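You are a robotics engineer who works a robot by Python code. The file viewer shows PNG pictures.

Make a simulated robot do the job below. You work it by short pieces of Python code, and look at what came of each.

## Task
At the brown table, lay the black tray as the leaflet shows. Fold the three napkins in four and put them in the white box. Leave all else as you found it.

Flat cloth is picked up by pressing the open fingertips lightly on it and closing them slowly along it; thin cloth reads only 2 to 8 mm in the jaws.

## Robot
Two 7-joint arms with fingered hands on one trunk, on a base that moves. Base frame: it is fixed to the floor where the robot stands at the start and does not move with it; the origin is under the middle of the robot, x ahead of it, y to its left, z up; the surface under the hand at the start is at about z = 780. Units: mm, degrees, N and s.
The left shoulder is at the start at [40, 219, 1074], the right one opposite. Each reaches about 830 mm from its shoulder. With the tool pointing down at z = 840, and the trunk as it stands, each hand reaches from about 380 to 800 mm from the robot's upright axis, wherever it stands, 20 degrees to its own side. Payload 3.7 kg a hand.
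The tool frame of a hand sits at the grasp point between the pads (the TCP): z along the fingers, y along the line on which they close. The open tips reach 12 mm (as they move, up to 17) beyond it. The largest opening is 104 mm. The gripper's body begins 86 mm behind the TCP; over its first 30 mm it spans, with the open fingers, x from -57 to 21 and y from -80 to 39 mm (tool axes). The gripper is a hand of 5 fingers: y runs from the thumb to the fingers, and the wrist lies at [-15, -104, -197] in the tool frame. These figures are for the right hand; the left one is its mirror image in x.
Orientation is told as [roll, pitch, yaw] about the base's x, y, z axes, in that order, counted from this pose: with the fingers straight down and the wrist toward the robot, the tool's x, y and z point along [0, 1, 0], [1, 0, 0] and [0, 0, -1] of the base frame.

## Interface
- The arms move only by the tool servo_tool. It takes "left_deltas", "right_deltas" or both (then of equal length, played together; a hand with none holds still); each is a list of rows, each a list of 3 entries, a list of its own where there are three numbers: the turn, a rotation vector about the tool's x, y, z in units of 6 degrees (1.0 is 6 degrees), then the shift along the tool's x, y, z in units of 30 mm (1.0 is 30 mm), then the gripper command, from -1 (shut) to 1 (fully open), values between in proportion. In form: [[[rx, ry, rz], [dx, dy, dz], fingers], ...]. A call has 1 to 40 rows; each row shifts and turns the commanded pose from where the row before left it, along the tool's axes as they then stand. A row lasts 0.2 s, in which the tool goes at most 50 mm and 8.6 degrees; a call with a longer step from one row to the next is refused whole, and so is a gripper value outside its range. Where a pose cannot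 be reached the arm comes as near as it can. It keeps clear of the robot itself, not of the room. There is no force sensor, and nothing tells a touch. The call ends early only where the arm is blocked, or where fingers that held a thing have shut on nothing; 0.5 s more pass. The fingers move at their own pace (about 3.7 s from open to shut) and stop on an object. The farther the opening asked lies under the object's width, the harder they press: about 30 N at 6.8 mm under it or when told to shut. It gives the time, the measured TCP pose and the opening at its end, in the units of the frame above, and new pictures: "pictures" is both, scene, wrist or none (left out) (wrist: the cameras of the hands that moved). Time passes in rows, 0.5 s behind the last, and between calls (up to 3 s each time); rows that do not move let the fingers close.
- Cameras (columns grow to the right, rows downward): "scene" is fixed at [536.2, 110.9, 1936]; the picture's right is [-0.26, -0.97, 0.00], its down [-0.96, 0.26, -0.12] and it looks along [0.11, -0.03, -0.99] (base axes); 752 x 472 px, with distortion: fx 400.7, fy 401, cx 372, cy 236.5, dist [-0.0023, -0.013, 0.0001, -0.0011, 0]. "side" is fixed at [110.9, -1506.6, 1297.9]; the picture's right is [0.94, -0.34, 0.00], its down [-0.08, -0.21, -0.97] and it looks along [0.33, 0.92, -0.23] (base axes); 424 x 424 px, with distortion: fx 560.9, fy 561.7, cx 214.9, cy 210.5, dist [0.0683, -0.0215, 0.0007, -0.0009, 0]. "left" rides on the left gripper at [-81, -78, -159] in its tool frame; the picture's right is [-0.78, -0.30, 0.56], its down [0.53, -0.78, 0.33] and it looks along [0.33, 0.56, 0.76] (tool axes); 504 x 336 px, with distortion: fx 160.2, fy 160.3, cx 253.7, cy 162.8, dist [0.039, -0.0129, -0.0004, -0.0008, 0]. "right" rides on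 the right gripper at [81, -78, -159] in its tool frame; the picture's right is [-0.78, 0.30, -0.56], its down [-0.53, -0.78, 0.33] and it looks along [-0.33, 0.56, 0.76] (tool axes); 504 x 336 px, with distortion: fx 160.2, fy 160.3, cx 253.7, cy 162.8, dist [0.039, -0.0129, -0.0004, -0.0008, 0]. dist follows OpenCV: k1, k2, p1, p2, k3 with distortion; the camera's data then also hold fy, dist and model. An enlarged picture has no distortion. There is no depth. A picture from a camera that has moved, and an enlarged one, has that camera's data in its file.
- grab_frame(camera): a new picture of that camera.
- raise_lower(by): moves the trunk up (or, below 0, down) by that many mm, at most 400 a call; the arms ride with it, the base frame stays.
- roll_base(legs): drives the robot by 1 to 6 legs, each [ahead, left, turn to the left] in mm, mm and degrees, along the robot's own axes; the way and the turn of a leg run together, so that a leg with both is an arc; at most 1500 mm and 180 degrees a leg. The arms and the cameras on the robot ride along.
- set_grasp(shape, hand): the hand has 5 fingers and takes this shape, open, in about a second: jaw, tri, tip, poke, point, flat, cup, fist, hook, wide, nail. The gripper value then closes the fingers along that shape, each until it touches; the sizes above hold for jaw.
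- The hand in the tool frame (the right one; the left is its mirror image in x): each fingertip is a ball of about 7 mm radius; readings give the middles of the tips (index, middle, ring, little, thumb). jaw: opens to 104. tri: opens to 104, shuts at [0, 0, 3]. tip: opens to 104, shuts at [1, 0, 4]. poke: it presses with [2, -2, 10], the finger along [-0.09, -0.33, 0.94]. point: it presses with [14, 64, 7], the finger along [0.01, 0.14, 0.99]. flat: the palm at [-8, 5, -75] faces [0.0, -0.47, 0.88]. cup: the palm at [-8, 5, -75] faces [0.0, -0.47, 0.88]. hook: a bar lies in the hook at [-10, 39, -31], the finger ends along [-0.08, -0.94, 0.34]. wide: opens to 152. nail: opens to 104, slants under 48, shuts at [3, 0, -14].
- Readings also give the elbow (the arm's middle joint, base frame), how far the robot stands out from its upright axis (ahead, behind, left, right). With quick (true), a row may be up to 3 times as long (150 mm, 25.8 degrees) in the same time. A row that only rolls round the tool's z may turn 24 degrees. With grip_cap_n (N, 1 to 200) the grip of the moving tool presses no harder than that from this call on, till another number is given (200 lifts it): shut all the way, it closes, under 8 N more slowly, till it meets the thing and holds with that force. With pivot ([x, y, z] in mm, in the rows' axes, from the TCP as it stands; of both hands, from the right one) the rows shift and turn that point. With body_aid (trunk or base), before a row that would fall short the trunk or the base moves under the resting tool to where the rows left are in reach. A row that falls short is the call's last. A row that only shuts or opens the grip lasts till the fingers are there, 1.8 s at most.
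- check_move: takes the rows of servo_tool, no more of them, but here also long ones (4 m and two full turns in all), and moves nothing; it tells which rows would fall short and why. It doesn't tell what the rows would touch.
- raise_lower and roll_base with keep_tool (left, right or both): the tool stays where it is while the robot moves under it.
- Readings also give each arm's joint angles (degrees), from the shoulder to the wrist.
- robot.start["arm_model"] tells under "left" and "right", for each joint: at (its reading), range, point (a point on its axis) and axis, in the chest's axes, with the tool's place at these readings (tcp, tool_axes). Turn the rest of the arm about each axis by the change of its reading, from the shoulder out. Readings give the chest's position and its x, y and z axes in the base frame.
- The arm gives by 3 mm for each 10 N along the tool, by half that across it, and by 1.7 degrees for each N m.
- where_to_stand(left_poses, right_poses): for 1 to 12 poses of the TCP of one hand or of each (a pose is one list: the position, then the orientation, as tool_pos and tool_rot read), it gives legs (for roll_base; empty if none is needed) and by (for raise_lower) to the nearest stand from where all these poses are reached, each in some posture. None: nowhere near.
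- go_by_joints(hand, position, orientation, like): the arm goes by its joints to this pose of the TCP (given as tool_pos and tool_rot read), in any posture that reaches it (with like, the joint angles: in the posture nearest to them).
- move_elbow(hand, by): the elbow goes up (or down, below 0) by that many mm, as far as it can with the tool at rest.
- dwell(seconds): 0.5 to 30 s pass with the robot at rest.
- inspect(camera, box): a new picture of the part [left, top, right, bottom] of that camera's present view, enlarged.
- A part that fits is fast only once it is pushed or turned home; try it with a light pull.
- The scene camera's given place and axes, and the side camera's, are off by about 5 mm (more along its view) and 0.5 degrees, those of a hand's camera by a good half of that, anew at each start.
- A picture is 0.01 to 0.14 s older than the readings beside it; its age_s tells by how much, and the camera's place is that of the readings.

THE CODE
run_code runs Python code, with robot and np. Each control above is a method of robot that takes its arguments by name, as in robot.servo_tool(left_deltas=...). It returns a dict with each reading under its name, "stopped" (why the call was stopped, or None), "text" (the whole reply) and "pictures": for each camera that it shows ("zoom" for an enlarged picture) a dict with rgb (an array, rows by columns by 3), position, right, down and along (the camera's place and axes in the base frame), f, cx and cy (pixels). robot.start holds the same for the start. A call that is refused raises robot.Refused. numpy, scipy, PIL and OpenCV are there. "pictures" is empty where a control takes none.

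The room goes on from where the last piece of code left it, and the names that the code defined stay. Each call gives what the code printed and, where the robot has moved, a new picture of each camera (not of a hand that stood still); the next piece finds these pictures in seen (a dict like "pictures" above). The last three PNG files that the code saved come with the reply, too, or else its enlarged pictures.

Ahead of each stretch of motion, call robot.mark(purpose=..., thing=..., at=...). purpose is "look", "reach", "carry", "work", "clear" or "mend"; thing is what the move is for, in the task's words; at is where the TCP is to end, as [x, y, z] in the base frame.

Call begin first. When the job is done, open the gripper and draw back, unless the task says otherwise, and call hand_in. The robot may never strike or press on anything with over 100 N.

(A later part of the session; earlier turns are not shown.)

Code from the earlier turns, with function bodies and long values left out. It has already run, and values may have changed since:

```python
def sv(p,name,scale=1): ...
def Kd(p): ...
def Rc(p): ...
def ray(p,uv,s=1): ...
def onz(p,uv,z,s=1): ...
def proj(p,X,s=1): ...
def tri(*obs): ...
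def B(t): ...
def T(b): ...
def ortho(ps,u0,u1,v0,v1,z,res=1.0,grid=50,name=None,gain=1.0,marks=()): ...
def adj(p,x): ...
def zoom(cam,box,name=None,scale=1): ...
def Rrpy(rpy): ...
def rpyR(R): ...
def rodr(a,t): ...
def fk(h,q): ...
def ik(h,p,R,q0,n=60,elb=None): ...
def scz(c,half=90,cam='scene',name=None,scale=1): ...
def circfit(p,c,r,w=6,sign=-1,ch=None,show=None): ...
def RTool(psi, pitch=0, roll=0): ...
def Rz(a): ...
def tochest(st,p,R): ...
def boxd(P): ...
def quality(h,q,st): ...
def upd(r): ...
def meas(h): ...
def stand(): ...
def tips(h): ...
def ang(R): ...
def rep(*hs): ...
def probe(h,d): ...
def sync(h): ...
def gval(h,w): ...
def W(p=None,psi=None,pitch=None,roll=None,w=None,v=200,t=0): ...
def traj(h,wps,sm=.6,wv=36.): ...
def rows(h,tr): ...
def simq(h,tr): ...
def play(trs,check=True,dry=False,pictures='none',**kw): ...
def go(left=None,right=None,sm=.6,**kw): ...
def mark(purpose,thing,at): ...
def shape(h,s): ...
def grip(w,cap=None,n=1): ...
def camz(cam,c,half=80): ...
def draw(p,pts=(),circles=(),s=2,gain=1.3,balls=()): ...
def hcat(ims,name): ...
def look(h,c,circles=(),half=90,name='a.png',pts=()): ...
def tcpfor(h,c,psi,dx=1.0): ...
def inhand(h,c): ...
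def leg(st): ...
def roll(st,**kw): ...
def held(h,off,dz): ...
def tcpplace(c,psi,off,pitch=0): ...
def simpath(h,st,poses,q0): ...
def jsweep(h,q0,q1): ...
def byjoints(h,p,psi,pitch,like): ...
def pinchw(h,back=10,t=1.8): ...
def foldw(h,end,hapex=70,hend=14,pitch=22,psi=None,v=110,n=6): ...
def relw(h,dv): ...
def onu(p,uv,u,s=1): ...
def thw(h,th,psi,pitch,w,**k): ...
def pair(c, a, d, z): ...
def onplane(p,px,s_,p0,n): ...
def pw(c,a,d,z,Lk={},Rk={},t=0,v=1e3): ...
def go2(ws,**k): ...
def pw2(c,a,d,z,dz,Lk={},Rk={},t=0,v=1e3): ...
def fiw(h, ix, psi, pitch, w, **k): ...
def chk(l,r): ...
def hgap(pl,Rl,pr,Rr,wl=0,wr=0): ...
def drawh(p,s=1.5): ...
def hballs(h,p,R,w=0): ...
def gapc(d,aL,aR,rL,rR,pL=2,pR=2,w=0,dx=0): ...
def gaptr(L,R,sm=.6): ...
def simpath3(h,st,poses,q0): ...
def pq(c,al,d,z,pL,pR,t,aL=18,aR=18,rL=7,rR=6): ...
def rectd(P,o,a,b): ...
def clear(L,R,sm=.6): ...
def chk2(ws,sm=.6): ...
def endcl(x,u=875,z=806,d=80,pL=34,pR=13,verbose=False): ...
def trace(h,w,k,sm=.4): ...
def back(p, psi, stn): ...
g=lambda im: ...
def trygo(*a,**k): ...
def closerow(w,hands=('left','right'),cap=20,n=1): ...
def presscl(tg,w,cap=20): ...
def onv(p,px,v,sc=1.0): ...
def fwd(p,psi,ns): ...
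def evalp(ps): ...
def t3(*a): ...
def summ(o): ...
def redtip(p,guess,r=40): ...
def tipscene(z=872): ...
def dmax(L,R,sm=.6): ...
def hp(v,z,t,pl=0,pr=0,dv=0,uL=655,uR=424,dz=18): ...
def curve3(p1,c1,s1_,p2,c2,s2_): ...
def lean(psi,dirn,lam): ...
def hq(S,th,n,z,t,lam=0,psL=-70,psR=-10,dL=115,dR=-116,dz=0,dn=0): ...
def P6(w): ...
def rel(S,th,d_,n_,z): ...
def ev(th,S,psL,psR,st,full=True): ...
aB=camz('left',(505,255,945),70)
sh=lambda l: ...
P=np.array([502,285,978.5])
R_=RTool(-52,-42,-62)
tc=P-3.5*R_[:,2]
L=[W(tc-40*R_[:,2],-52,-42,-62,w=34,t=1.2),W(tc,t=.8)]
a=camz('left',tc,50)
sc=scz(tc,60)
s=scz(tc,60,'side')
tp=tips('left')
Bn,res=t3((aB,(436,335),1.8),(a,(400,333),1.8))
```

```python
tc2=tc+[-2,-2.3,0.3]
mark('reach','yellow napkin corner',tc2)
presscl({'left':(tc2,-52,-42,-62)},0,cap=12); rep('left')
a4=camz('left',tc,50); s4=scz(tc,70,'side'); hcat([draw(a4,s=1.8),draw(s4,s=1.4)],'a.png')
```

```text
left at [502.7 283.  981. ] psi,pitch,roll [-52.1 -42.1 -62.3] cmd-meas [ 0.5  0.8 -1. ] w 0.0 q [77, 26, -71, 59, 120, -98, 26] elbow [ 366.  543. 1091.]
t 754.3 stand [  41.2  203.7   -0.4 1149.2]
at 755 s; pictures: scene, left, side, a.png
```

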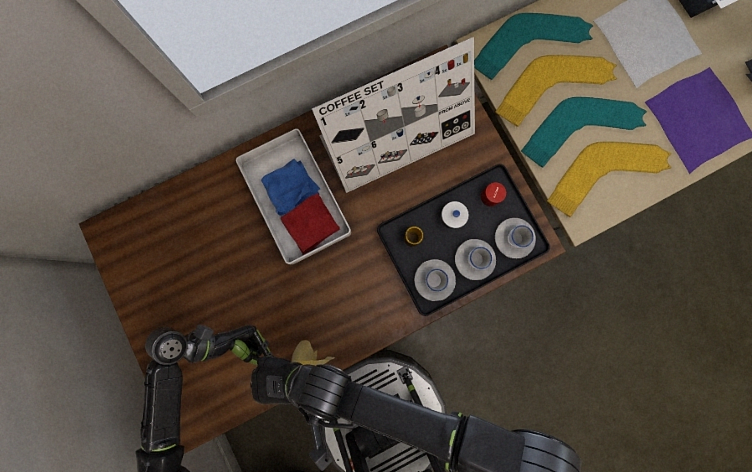

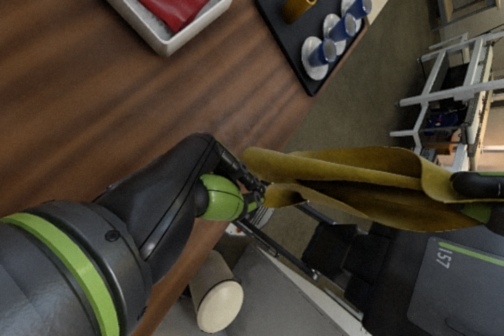

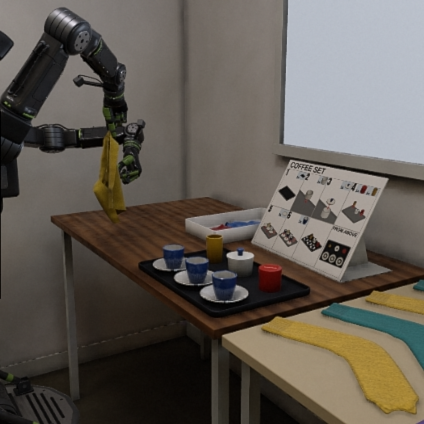

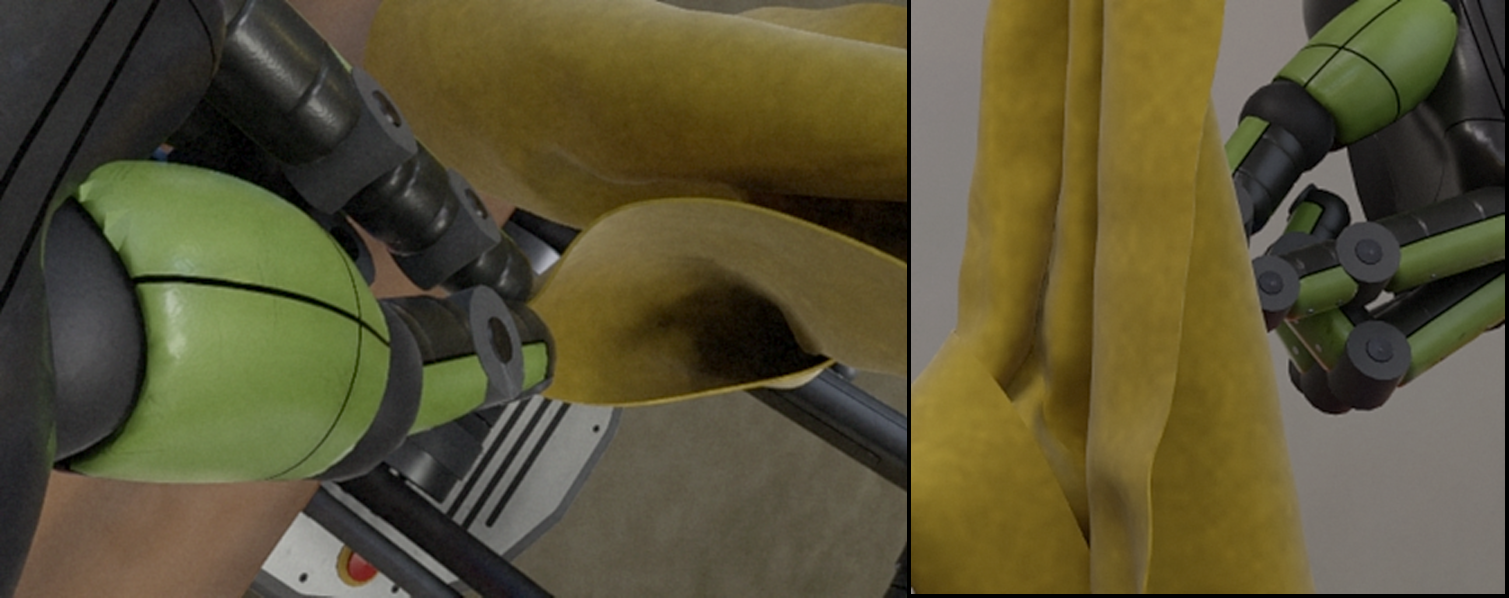

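```python
tp=tips('left'); a5=camz('left',tc,28); b5=camz('right',tc,50); sc5=scz(tc,40)
hcat([draw(a5,[tp[[0,4]].mean(0)],s=1.8,balls=tp[[0,4]],gain=1.7),draw(b5,s=1.8,balls=tp[[0,4]])],'a.png'); hcat([draw(sc5,s=1.1,balls=tp[[0,4]])],'b.png')
```

```text
at 757 s; pictures: a.png, b.png
```

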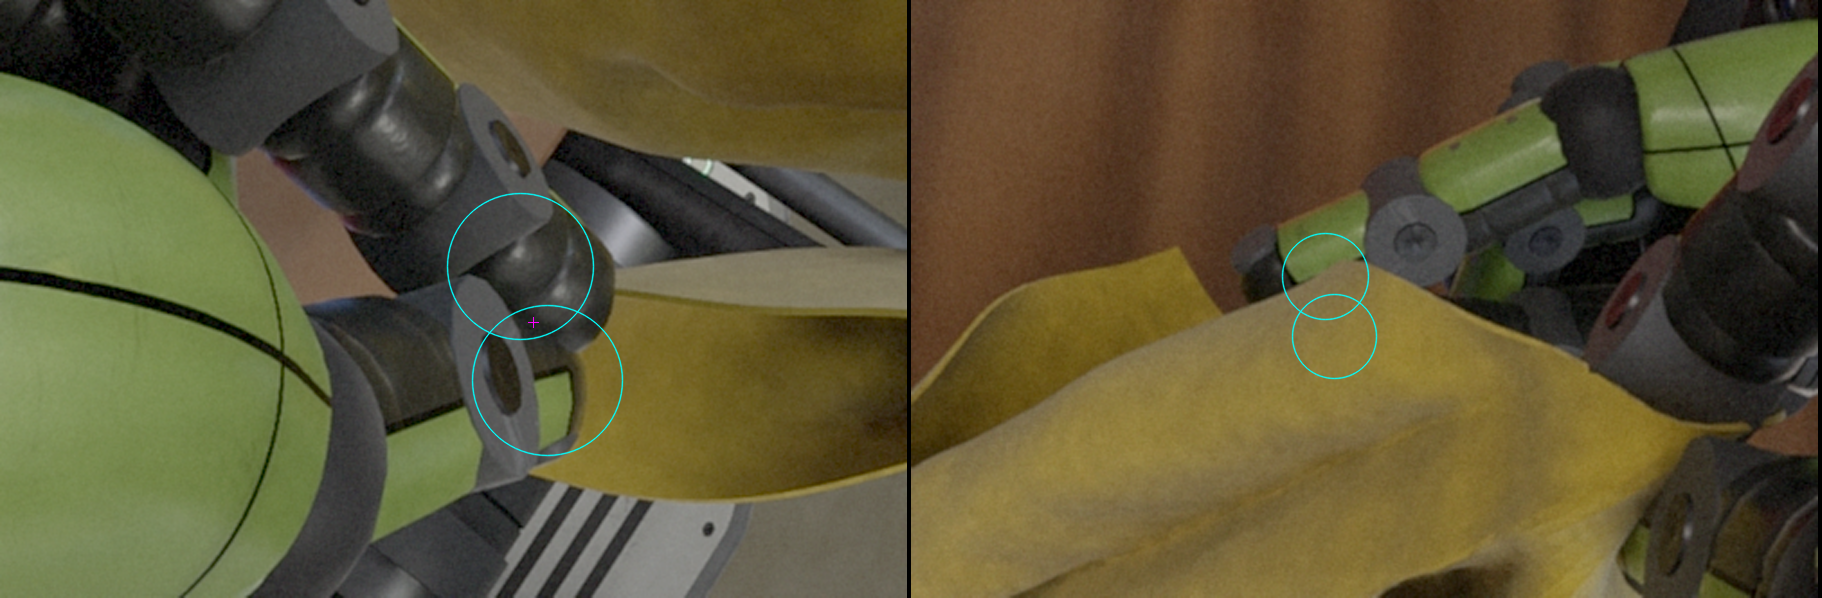

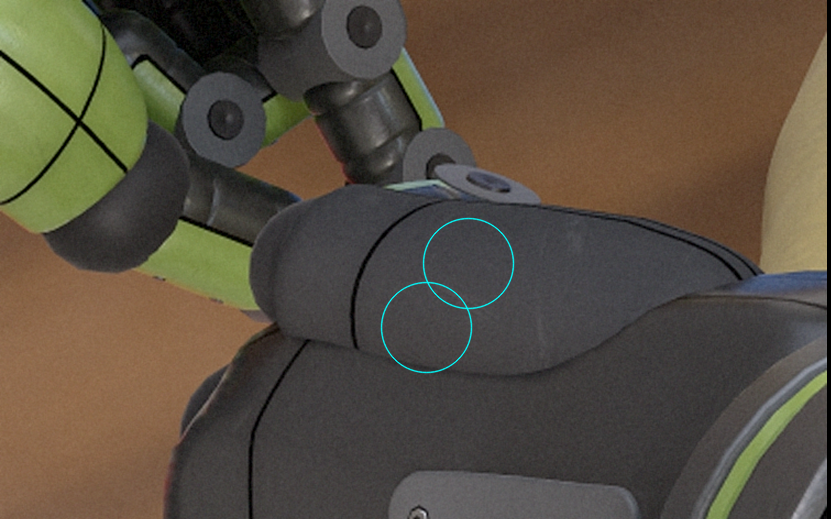

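```python
print('corner',t3((a5,(528,470),1.8),(b5,(1177-911,247),1.8)))
print('thumb tip',t3((a5,(570,390),1.8),(b5,(1255-911,245),1.8)))
print('thumb joint',t3((a5,(505,375),1.8),(b5,(1415-911,240),1.8)))
print(curve3(b5,[(1130-911,262),(1080-911,272),(1030-911,283),(990-911,305)],1.8,a5,[(528,470),(580,488),(650,498),(720,499),(800,490),(900,467)],1.8))
print(curve3(b5,[(1190-911,270),(1205-911,295),(1220-911,313)],1.8,a5,[(528,470),(560,400),(590,340),(612,292)],1.8))
print(tp.round(1))
a6=camz('left',tc,50); b6=camz('right',tc,70)
hcat([draw(a6,[P,(512.5,302,980.8)],s=1.8),draw(b6,[P,(512.5,302,980.8)],s=1.8)],'a.png')
```

```text
corner (array([477. , 292.9, 967.1]), [1.1, 1.1])
thumb tip (array([486.5, 288.4, 980. ]), [3.8, 3.8])
thumb joint (array([506.4, 291.4, 995.8]), [0.7, 0.7])
[([470.0, 290.3, 964.6], 0.5, 9), ([463.6, 289.0, 958.9], 0.6, 12), ([457.8, 288.0, 951.6], 0.7, 12), ([454.6, 287.5, 940.0], 0.0, 4)]
[([478.8, 290.0, 968.1], 0.0, 8), ([481.1, 285.6, 969.8], 0.0, 27), ([483.2, 282.3, 971.8], 0.0, 42)]
[[500.5 279.1 978.7]
 [542.5 306.6 993.9]
 [548.1 322.9 989.1]
 [552.8 332.3 983.5]
 [495.3 286.9 985.6]]
at 761 s; pictures: a.png
```

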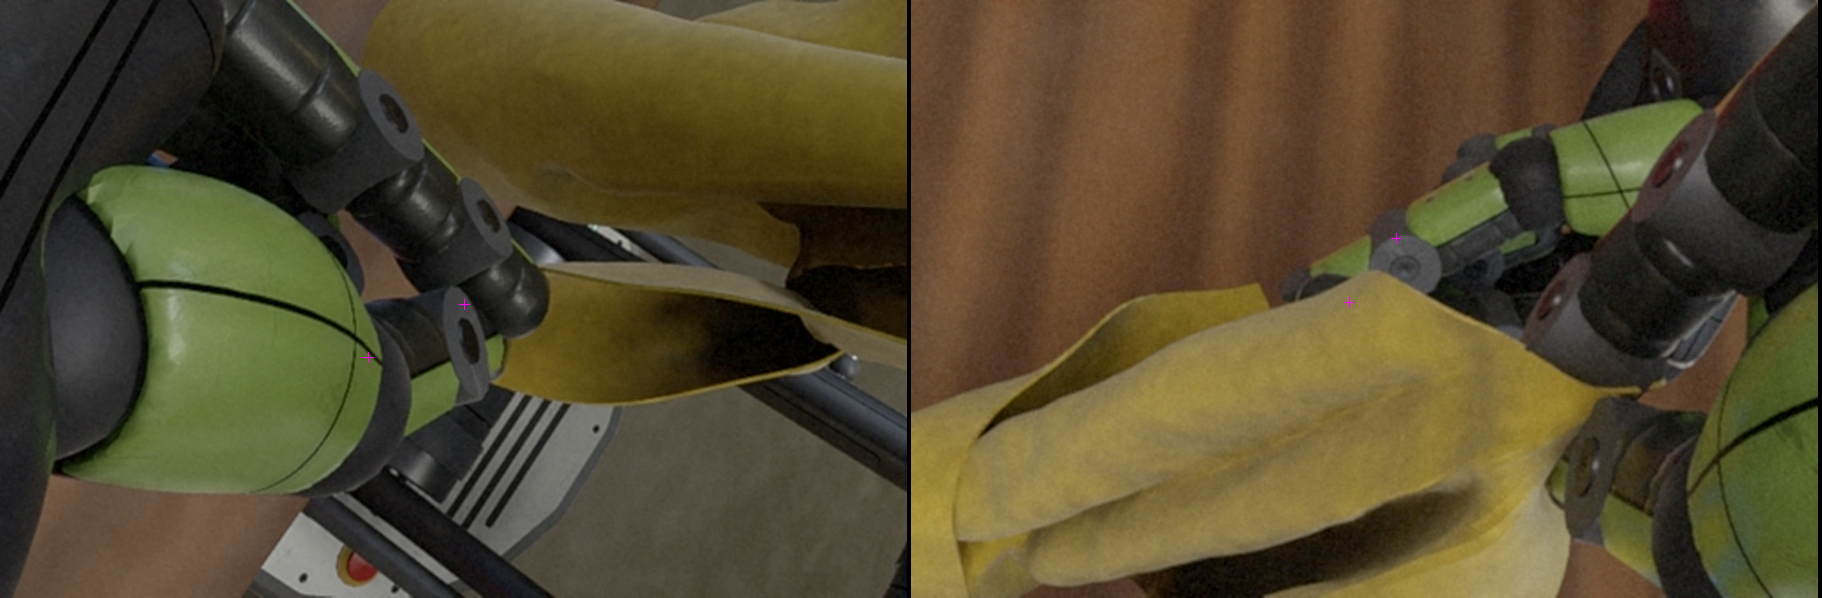

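```python
mark('mend','yellow napkin corner',tc2)
closerow(36,hands=('left',),cap=12); rep('left')
fr=[]
for k in range(5):
    x=camz('left',(490,288,972),45); y=camz('right',(485,288,972),45); fr.append((x,y))
    print(robot.grab_frame(camera='side').get('t'))
hcat([np.vstack([draw(x,[(477,293,967)],s=.72),draw(y,[(477,293,967)],s=.72)]) for x,y in fr],'a.png')
```

```text
left at [502.7 283.  981. ] psi,pitch,roll [-52.1 -42.1 -62.3] cmd-meas [ 0.5  0.8 -1. ] w 35.9 q [77, 26, -71, 59, 120, -98, 26] elbow [ 366.  543. 1091.]
t 762.2 stand [  41.2  203.7   -0.4 1149.2]
None
None
None
None
None
at 763 s; pictures: scene, left, side, a.png
```

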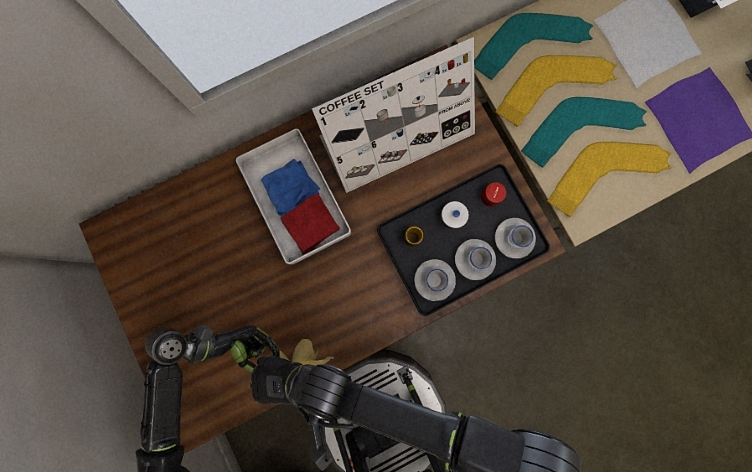

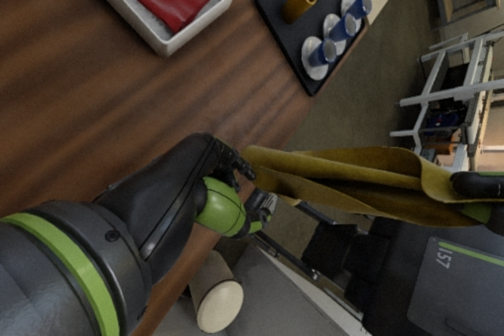

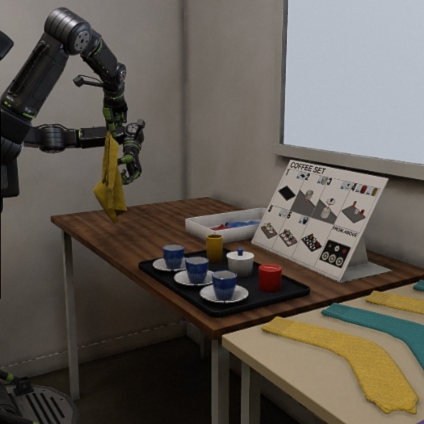

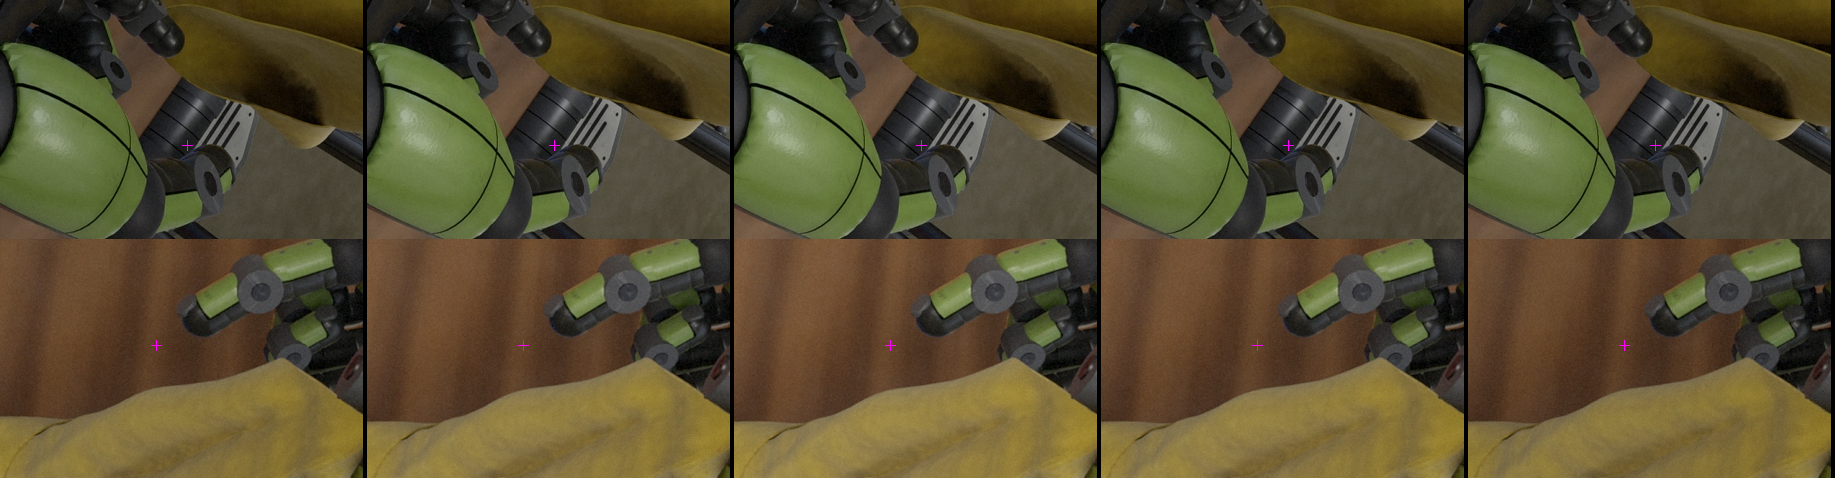

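```python
L=[W((535,305,975),-54,-30,-60,t=.7),W((540,310,915),-56,-20,-58,t=1.0)]
R=[W(None,t=.4),W((468,225,1040),72,0,0,t=1.3)]
print(gaptr(L,R),clear(L,R)); go(left=L,right=R,dry=True)
mark('mend','yellow napkin',(468,225,1040))
trygo(left=L,right=R)
fr=[]
for k in range(4):
    x=camz('left',(490,275,885),70); y=scz((470,240,860),100,'side'); fr.append((x,y))
    if k<3: upd(robot.dwell(seconds=0.7))
hcat([np.vstack([draw(x,s=.88)[:,:440],draw(y,s=1.04)[:,:440]]) for x,y in fr],'a.png'); rep()
```

```text
('gap', 96.3, (0, 43), 'row', 0, 'of', 12) {}
left 12 rows; sim (array([ 70.,  24., -66.,  45., 119., -94.,  -8.]), array([  16.8,  136.6, 1057.4]), np.float64(0.3))
right 12 rows; sim (array([ 140.,   13., -138.,  104.,  -16.,   25.,  142.]), array([   9.4,   93.8, 1378.6]), np.float64(0.2))
every row is in reach
left 
left at [539.7 309.2 915.2] psi,pitch,roll [-56.1 -20.1 -58.1] cmd-meas [ 0.3  0.8 -0.2] w 36.7 q [71, 24, -67, 45, 120, -94, -8] elbow [ 362.  534. 1059.]
right at [ 467.4  224.6 1040.2] psi,pitch,roll [72.  -0.1 -0.1] cmd-meas [ 0.6  0.4 -0.2] w 0.0 q [141, 14, -138, 105, -15, 25, 142] elbow [ 285.  -80. 1381.]
t 769.0 stand [  41.2  203.7   -0.4 1148.2]
at 769 s; pictures: scene, right, left, side, a.png
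```

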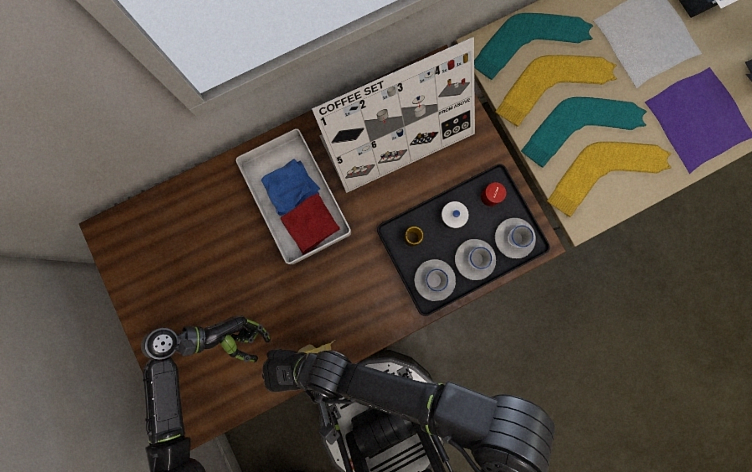

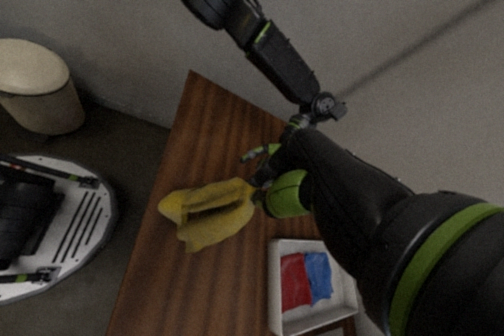

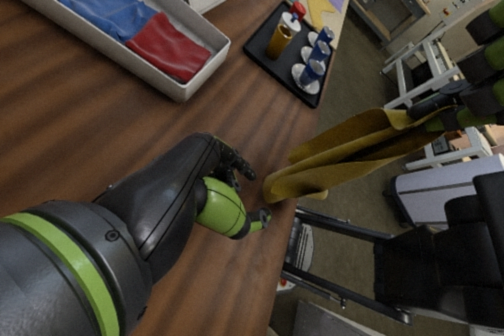

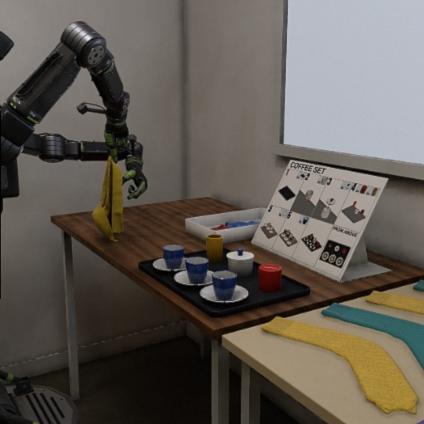

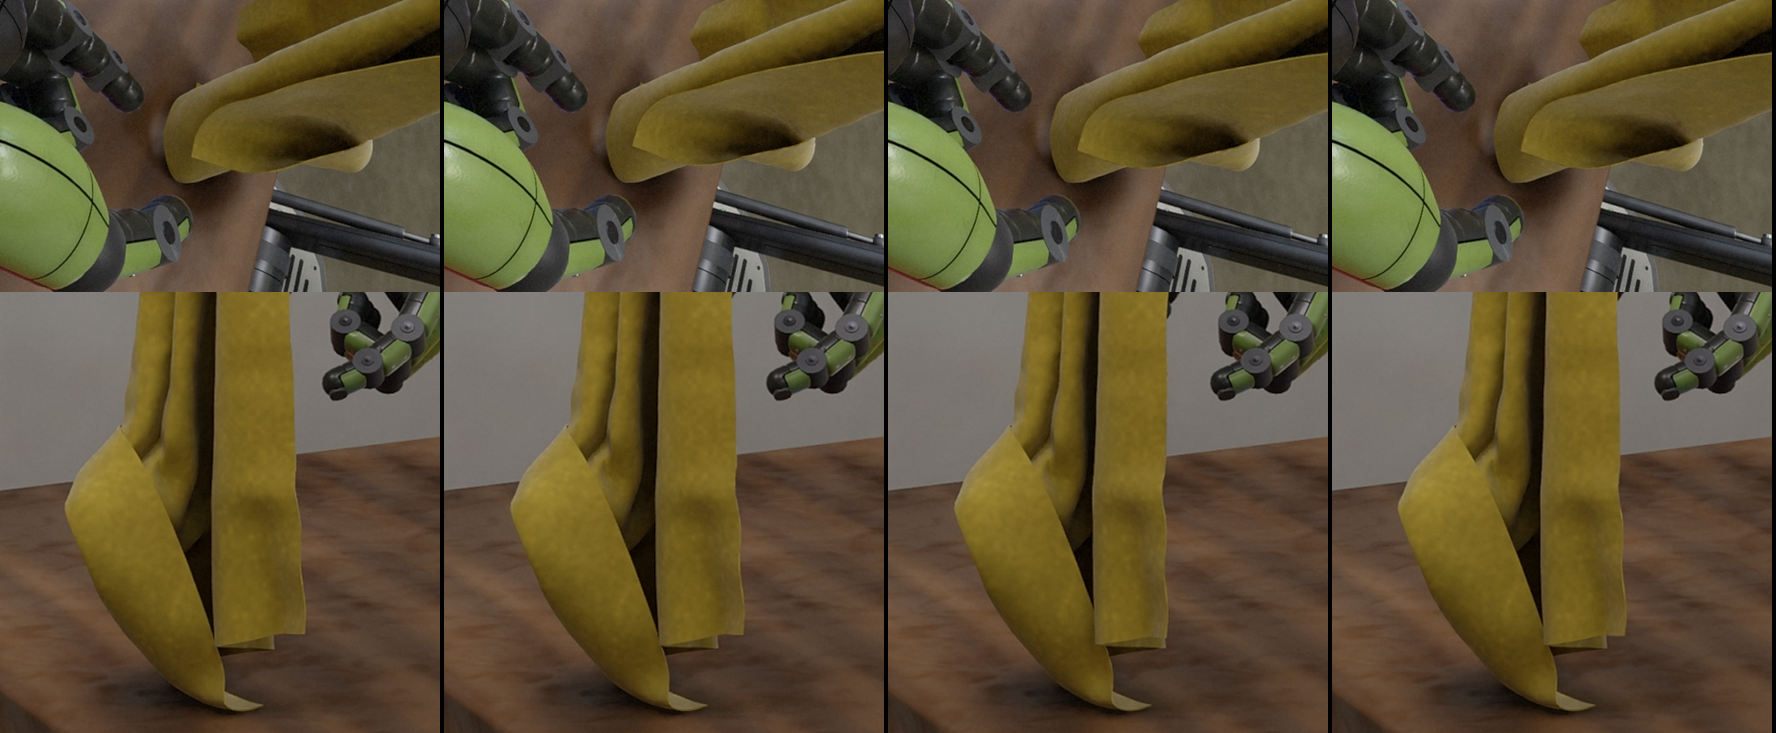

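```python
aC=camz('left',(490,275,885),50); bC=camz('right',(480,275,890),60); scC=scz((490,275,885),50)
hcat([draw(aC,s=1.8),draw(bC,s=1.8)],'a.png'); hcat([draw(scC,s=1.1)],'b.png')
print(T(np.array(aC['position'])))
```

```text
[ 604.9  378.1 1086.5]
at 770 s; pictures: a.png, b.png
```

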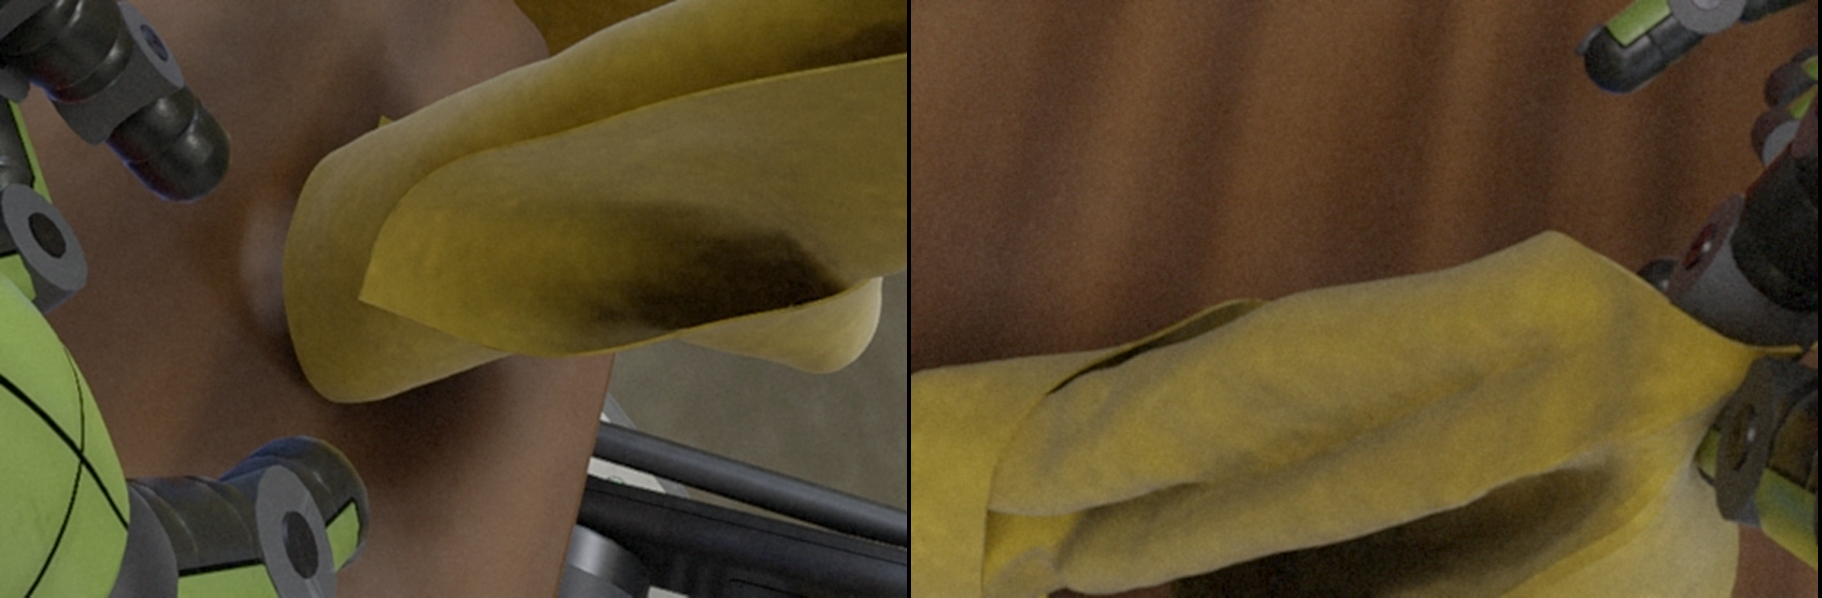

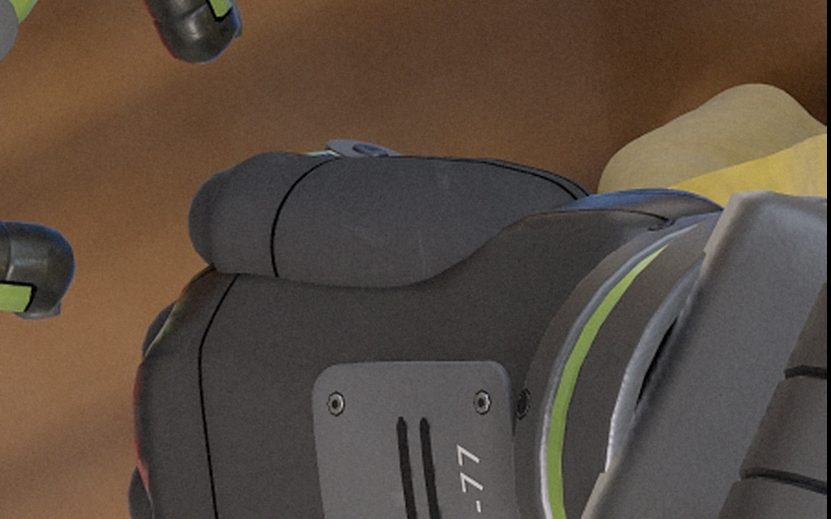

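```python
for z in (875,882,889,896): print(z,T(onz(aC,(359,299),z,1.8)).round(1),T(onz(aC,(385,222),z,1.8)).round(1),T(onz(aC,(440,328),z,1.8)).round(1))
for x in curve3(bC,[(1265-911,301),(1235-911,301),(1190-911,316),(1140-911,339),(1090-911,362),(1050-911,392)],1.8,aC,[(359,299),(420,322),(490,347),(550,356),(610,350),(680,333),(760,314),(830,294),(870,280)],1.8): print(x)
# earlier simultaneous pair, for the shape
print(t3((a6,(493,385),1.8),(b6,(1259-911,284),1.8)))
for x in curve3(b6,[(1200-911,290),(1150-911,293),(1110-911,312),(1070-911,345),(1030-911,375)],1.8,a6,[(493,385),(540,399),(600,404),(680,395),(760,378),(820,360),(840,352)],1.8): print(x)
```

```text
875 [501.6 279.3 875. ] [501.9 264.1 875. ] [485.3 276.  875. ]
882 [505.1 282.6 882. ] [505.3 267.9 882. ] [489.3 279.3 882. ]
889 [508.5 285.8 889. ] [508.7 271.7 889. ] [493.2 282.7 889. ]
896 [511.9 289.1 896. ] [512.1 275.5 896. ] [497.2 286.1 896. ]
([453.8, 263.5, 912.0], 0.1, 60)
([450.5, 262.7, 907.8], 1.4, 59)
([441.4, 255.5, 915.8], 2.0, 72)
([436.7, 252.8, 904.3], 2.3, 67)
([431.5, 249.5, 894.4], 2.6, 64)
([427.7, 246.0, 883.3], 2.0, 60)
(array([482.4, 289.9, 970.2]), [1.3, 1.3])
([465.8, 281.8, 979.5], 0.0, 25)
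([462.0, 286.3, 956.7], 0.4, 9)
([451.9, 279.4, 961.4], 0.0, 23)
([442.2, 268.6, 969.1], 0.1, 41)
([434.4, 260.5, 971.3], 0.0, 52)
at 770 s; pictures: none, as the robot has not moved
```

```python
P=np.array([494,268,890.5]); R_=RTool(-52,-40,-60); tc=P-3.5*R_[:,2]
L=[W(tc-40*R_[:,2],-52,-40,-60,w=38,t=.9)]
print(gaptr(L,None,.5),clear(L,None)); go(left=L,sm=.5,dry=True)
mark('mend','yellow napkin corner',tc)
trygo(left=L,sm=.5)
aD=camz('left',(500,278,888),50); tp=tips('left'); print(tp.round(),T(np.array(aD['position'])))
hcat([draw(aD,[(508.5,285.8,889)],s=1.8,balls=tp[[0,4]])],'a.png')
```

```text
('gap', 108.6, (0, 43), 'row', 6, 'of', 7) {}
left 7 rows; sim (array([ 74.,  18., -74.,  40., 117., -97.,  10.]), array([  18.1,  127.1, 1058.8]), np.float64(0.2))
every row is in reach
left 
[[541. 262. 889.]
 [572. 301. 921.]
 [577. 318. 917.]
 [583. 329. 912.]
 [516. 294. 924.]] [ 630.9  311.2 1072.8]
at 772 s; pictures: scene, left, side, a.png
```

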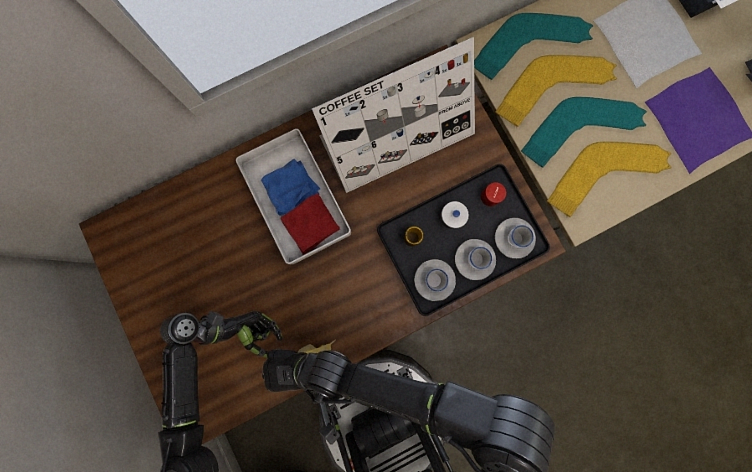

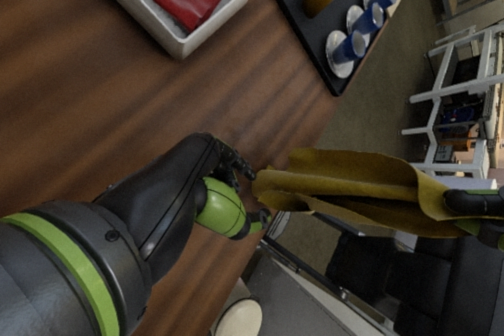

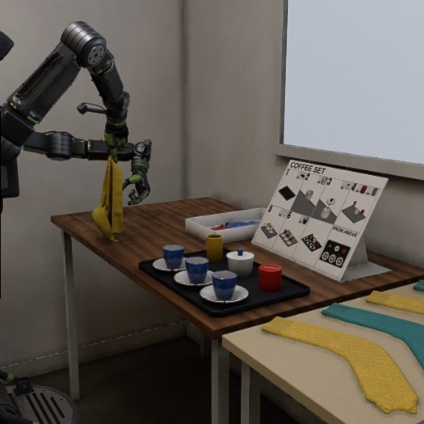

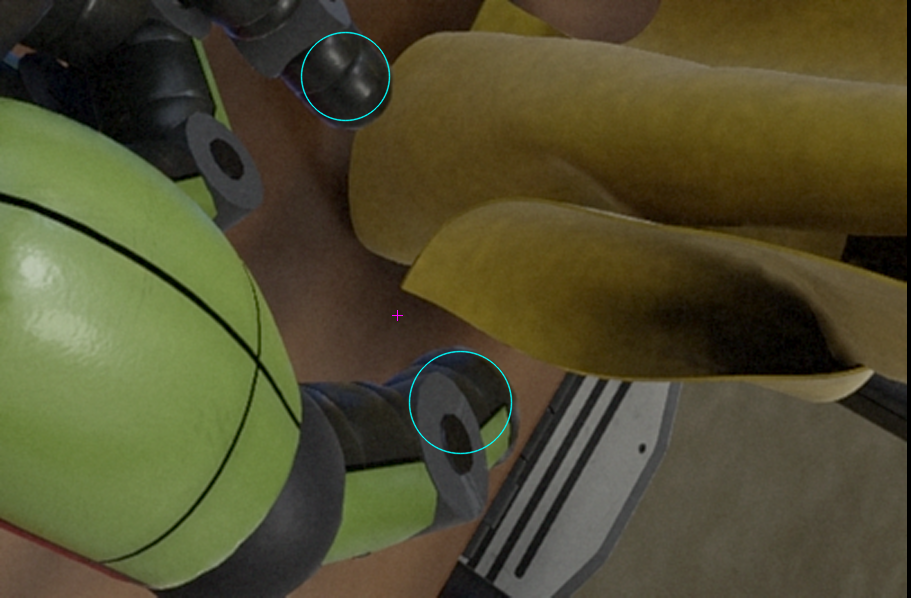

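```python
print('B',t3((aC,(359,299),1.8),(aD,(402,288),1.8)))
for x in curve3(aC,[(370,258),(385,222),(410,188),(450,163),(520,143)],1.8,aD,[(402,288),(420,255),(445,224),(480,203),(525,197),(580,206),(650,222)],1.8): print('e',x)
for x in curve3(aC,[(400,315),(440,328),(490,347),(550,356),(610,350)],1.8,aD,[(402,288),(440,305),(490,335),(540,362),(590,376),(680,380),(780,376)],1.8): print('h',x)
aE=camz('left',(500,278,888),50)
print('cuff',t3((aC,(835,370),1.8),(aD,(845,400),1.8)), t3((fr[-1][1],(1398-1332,508-292),1.04),(aD,(868,375),1.8)))
hcat([draw(aE,[(508.5,285.8,889)],s=1.8,balls=tp[[0,4]])],'a.png')
```

```text
B (array([502.4, 280. , 876.5]), [0.0, 0.0])
e ([503.2, 272.5, 876.9], 0.0, 12)
e ([505.0, 267.5, 881.2], 0.1, 21)
e ([505.9, 263.0, 887.4], 0.1, 31)
e ([503.6, 258.5, 894.0], 0.1, 44)
e ([499.3, 255.6, 905.8], 0.1, 63)
h ([493.6, 278.1, 875.6], 0.1, 8)
h ([487.1, 277.5, 878.4], 0.1, 16)
h ([477.4, 276.1, 879.0], 0.1, 25)
h ([468.6, 273.9, 884.1], 0.2, 37)
h ([460.8, 269.3, 888.8], 0.0, 48)
cuff (array([405.9, 243.2, 885.1]), [1.9, 1.9]) (array([392.4, 230.1, 875.4]), [2.6, 2.6])
at 772 s; pictures: a.png
```

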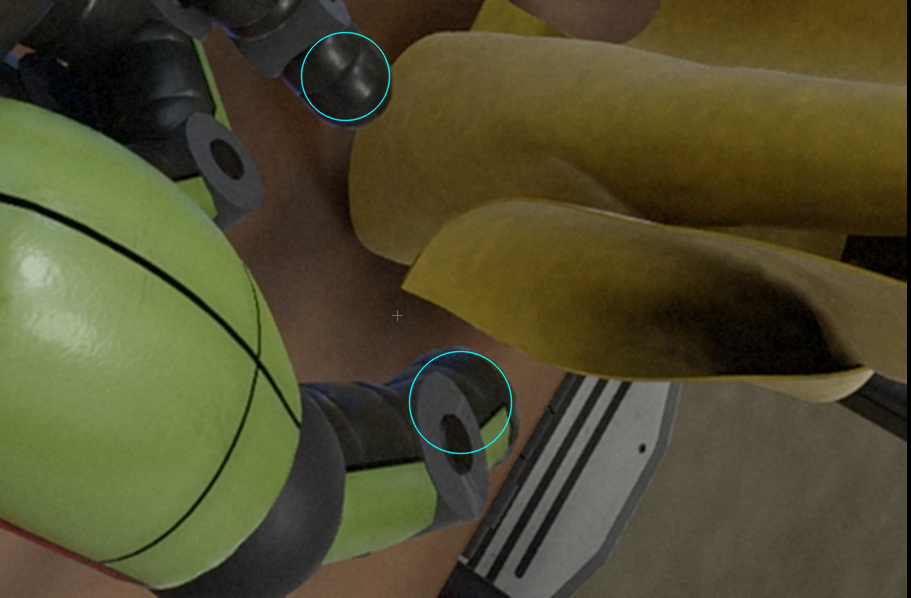

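```python
P=np.array([486.5,266.3,880.5]); R_=RTool(-63,-42,-62); tc=P-3.5*R_[:,2]-2.5*R_[:,1]; print(R_.T.round(2).tolist(),tc)
L=[W(tc-28*R_[:,2],-60,-42,-62,w=32,t=.5),W(tc,-63,t=.7)]
print(gaptr(L,None,.4),clear(L,None)); go(left=L,sm=.4,dry=True)
mark('mend','yellow napkin corner',tc)
trygo(left=L,sm=.4); rep('left')
aF=camz('left',P,45); tp=tips('left'); print(tp.round(),T(np.array(aF['position'])))
bF=camz('right',P,60)
hcat([draw(aF,[P,(502.4,280,876.5),(505,267.5,881.2),(477.4,276.1,879)],s=1.8,balls=tp[[0,4]]),draw(bF,[P],s=1.8,balls=tp[[0,4]])],'a.png')
```

```text
[[0.15, 0.74, -0.66], [0.34, -0.66, -0.67], [-0.93, -0.12, -0.35]] [488.9 268.4 883.4]
('gap', 67.8, (0, 43), 'row', 7, 'of', 8) {}
left 8 rows; sim (array([ 71.,  17., -75.,  46., 115., -99.,   8.]), array([  14. ,  120.3, 1051.6]), np.float64(0.2))
every row is in reach
left 
left at [487.9 268.4 884. ] psi,pitch,roll [-63.  -42.  -62.3] cmd-meas [ 1.  -0.1 -0.6] w 33.2 q [72, 17, -77, 47, 117, -99, 9] elbow [ 372.  497. 1055.]
t 773.7 stand [  41.2  203.7   -0.4 1148. ]
[[492. 253. 868.]
 [532. 284. 896.]
 [540. 299. 892.]
 [547. 309. 887.]
 [477. 284. 899.]] [ 598.1  280.1 1045.4]
at 774 s; pictures: scene, left, side, a.png
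```

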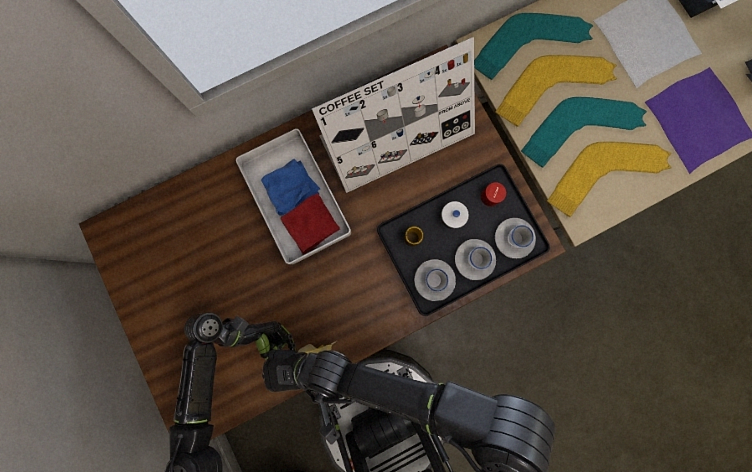

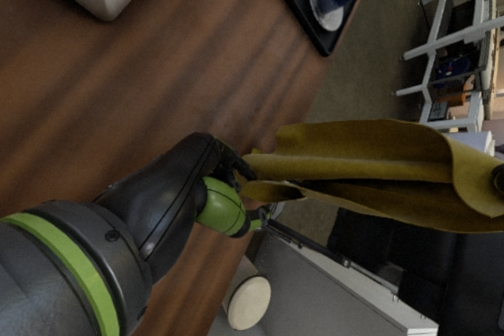

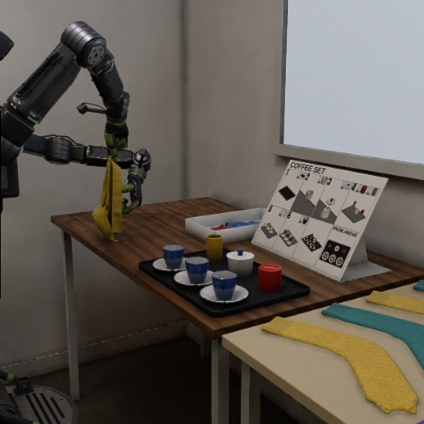

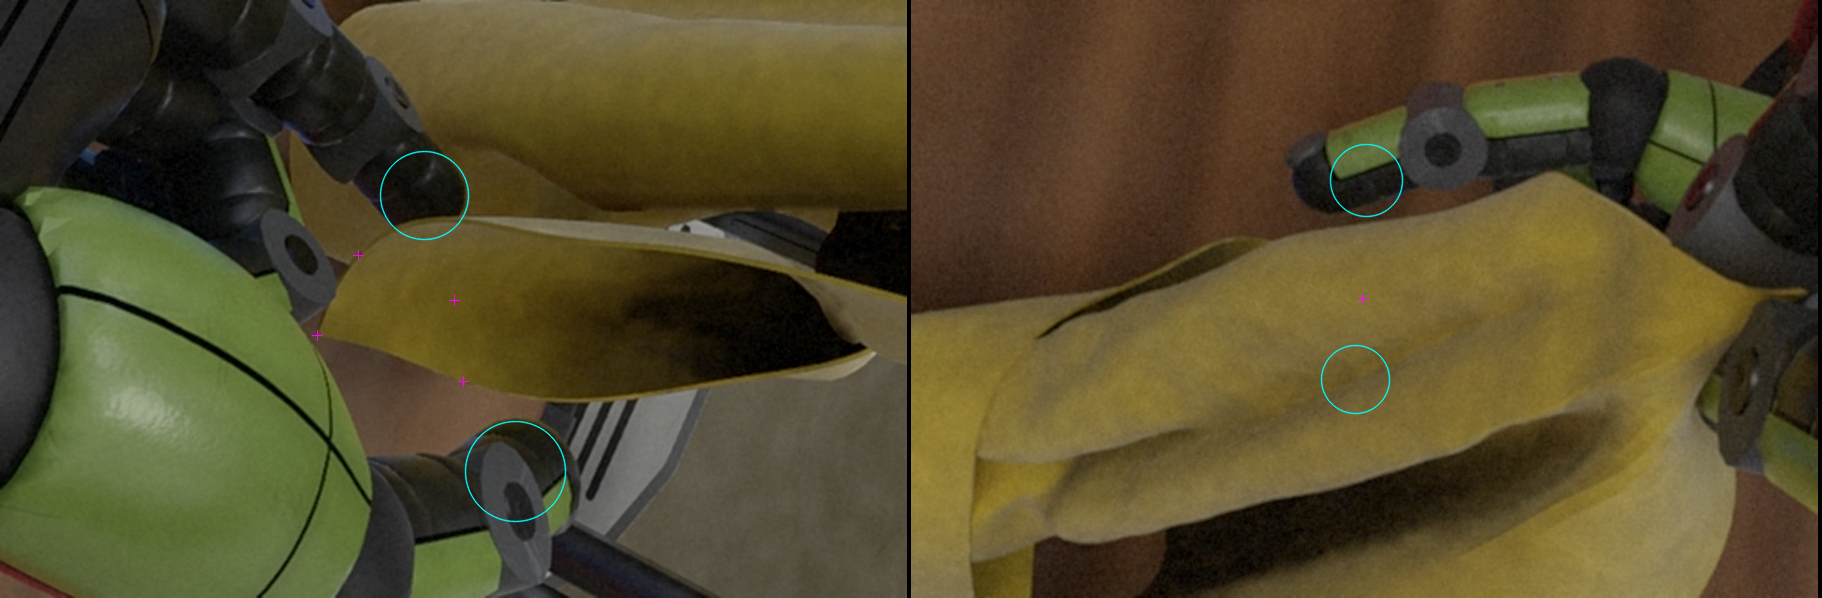

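```python
closerow(0,hands=('left',),cap=12); rep('left')
aF=camz('left',P,45); bF=camz('right',P,60)
hcat([draw(aF,s=1.8),draw(bF,s=1.8)],'a.png')
```

```text
left at [488.  268.2 883.9] psi,pitch,roll [-63.  -42.  -62.3] cmd-meas [ 0.9  0.1 -0.5] w 0.0 q [72, 17, -77, 47, 117, -99, 9] elbow [ 372.  496. 1055.]
t 776.2 stand [  41.2  203.7   -0.4 1148. ]
at 777 s; pictures: scene, left, side, a.png
```

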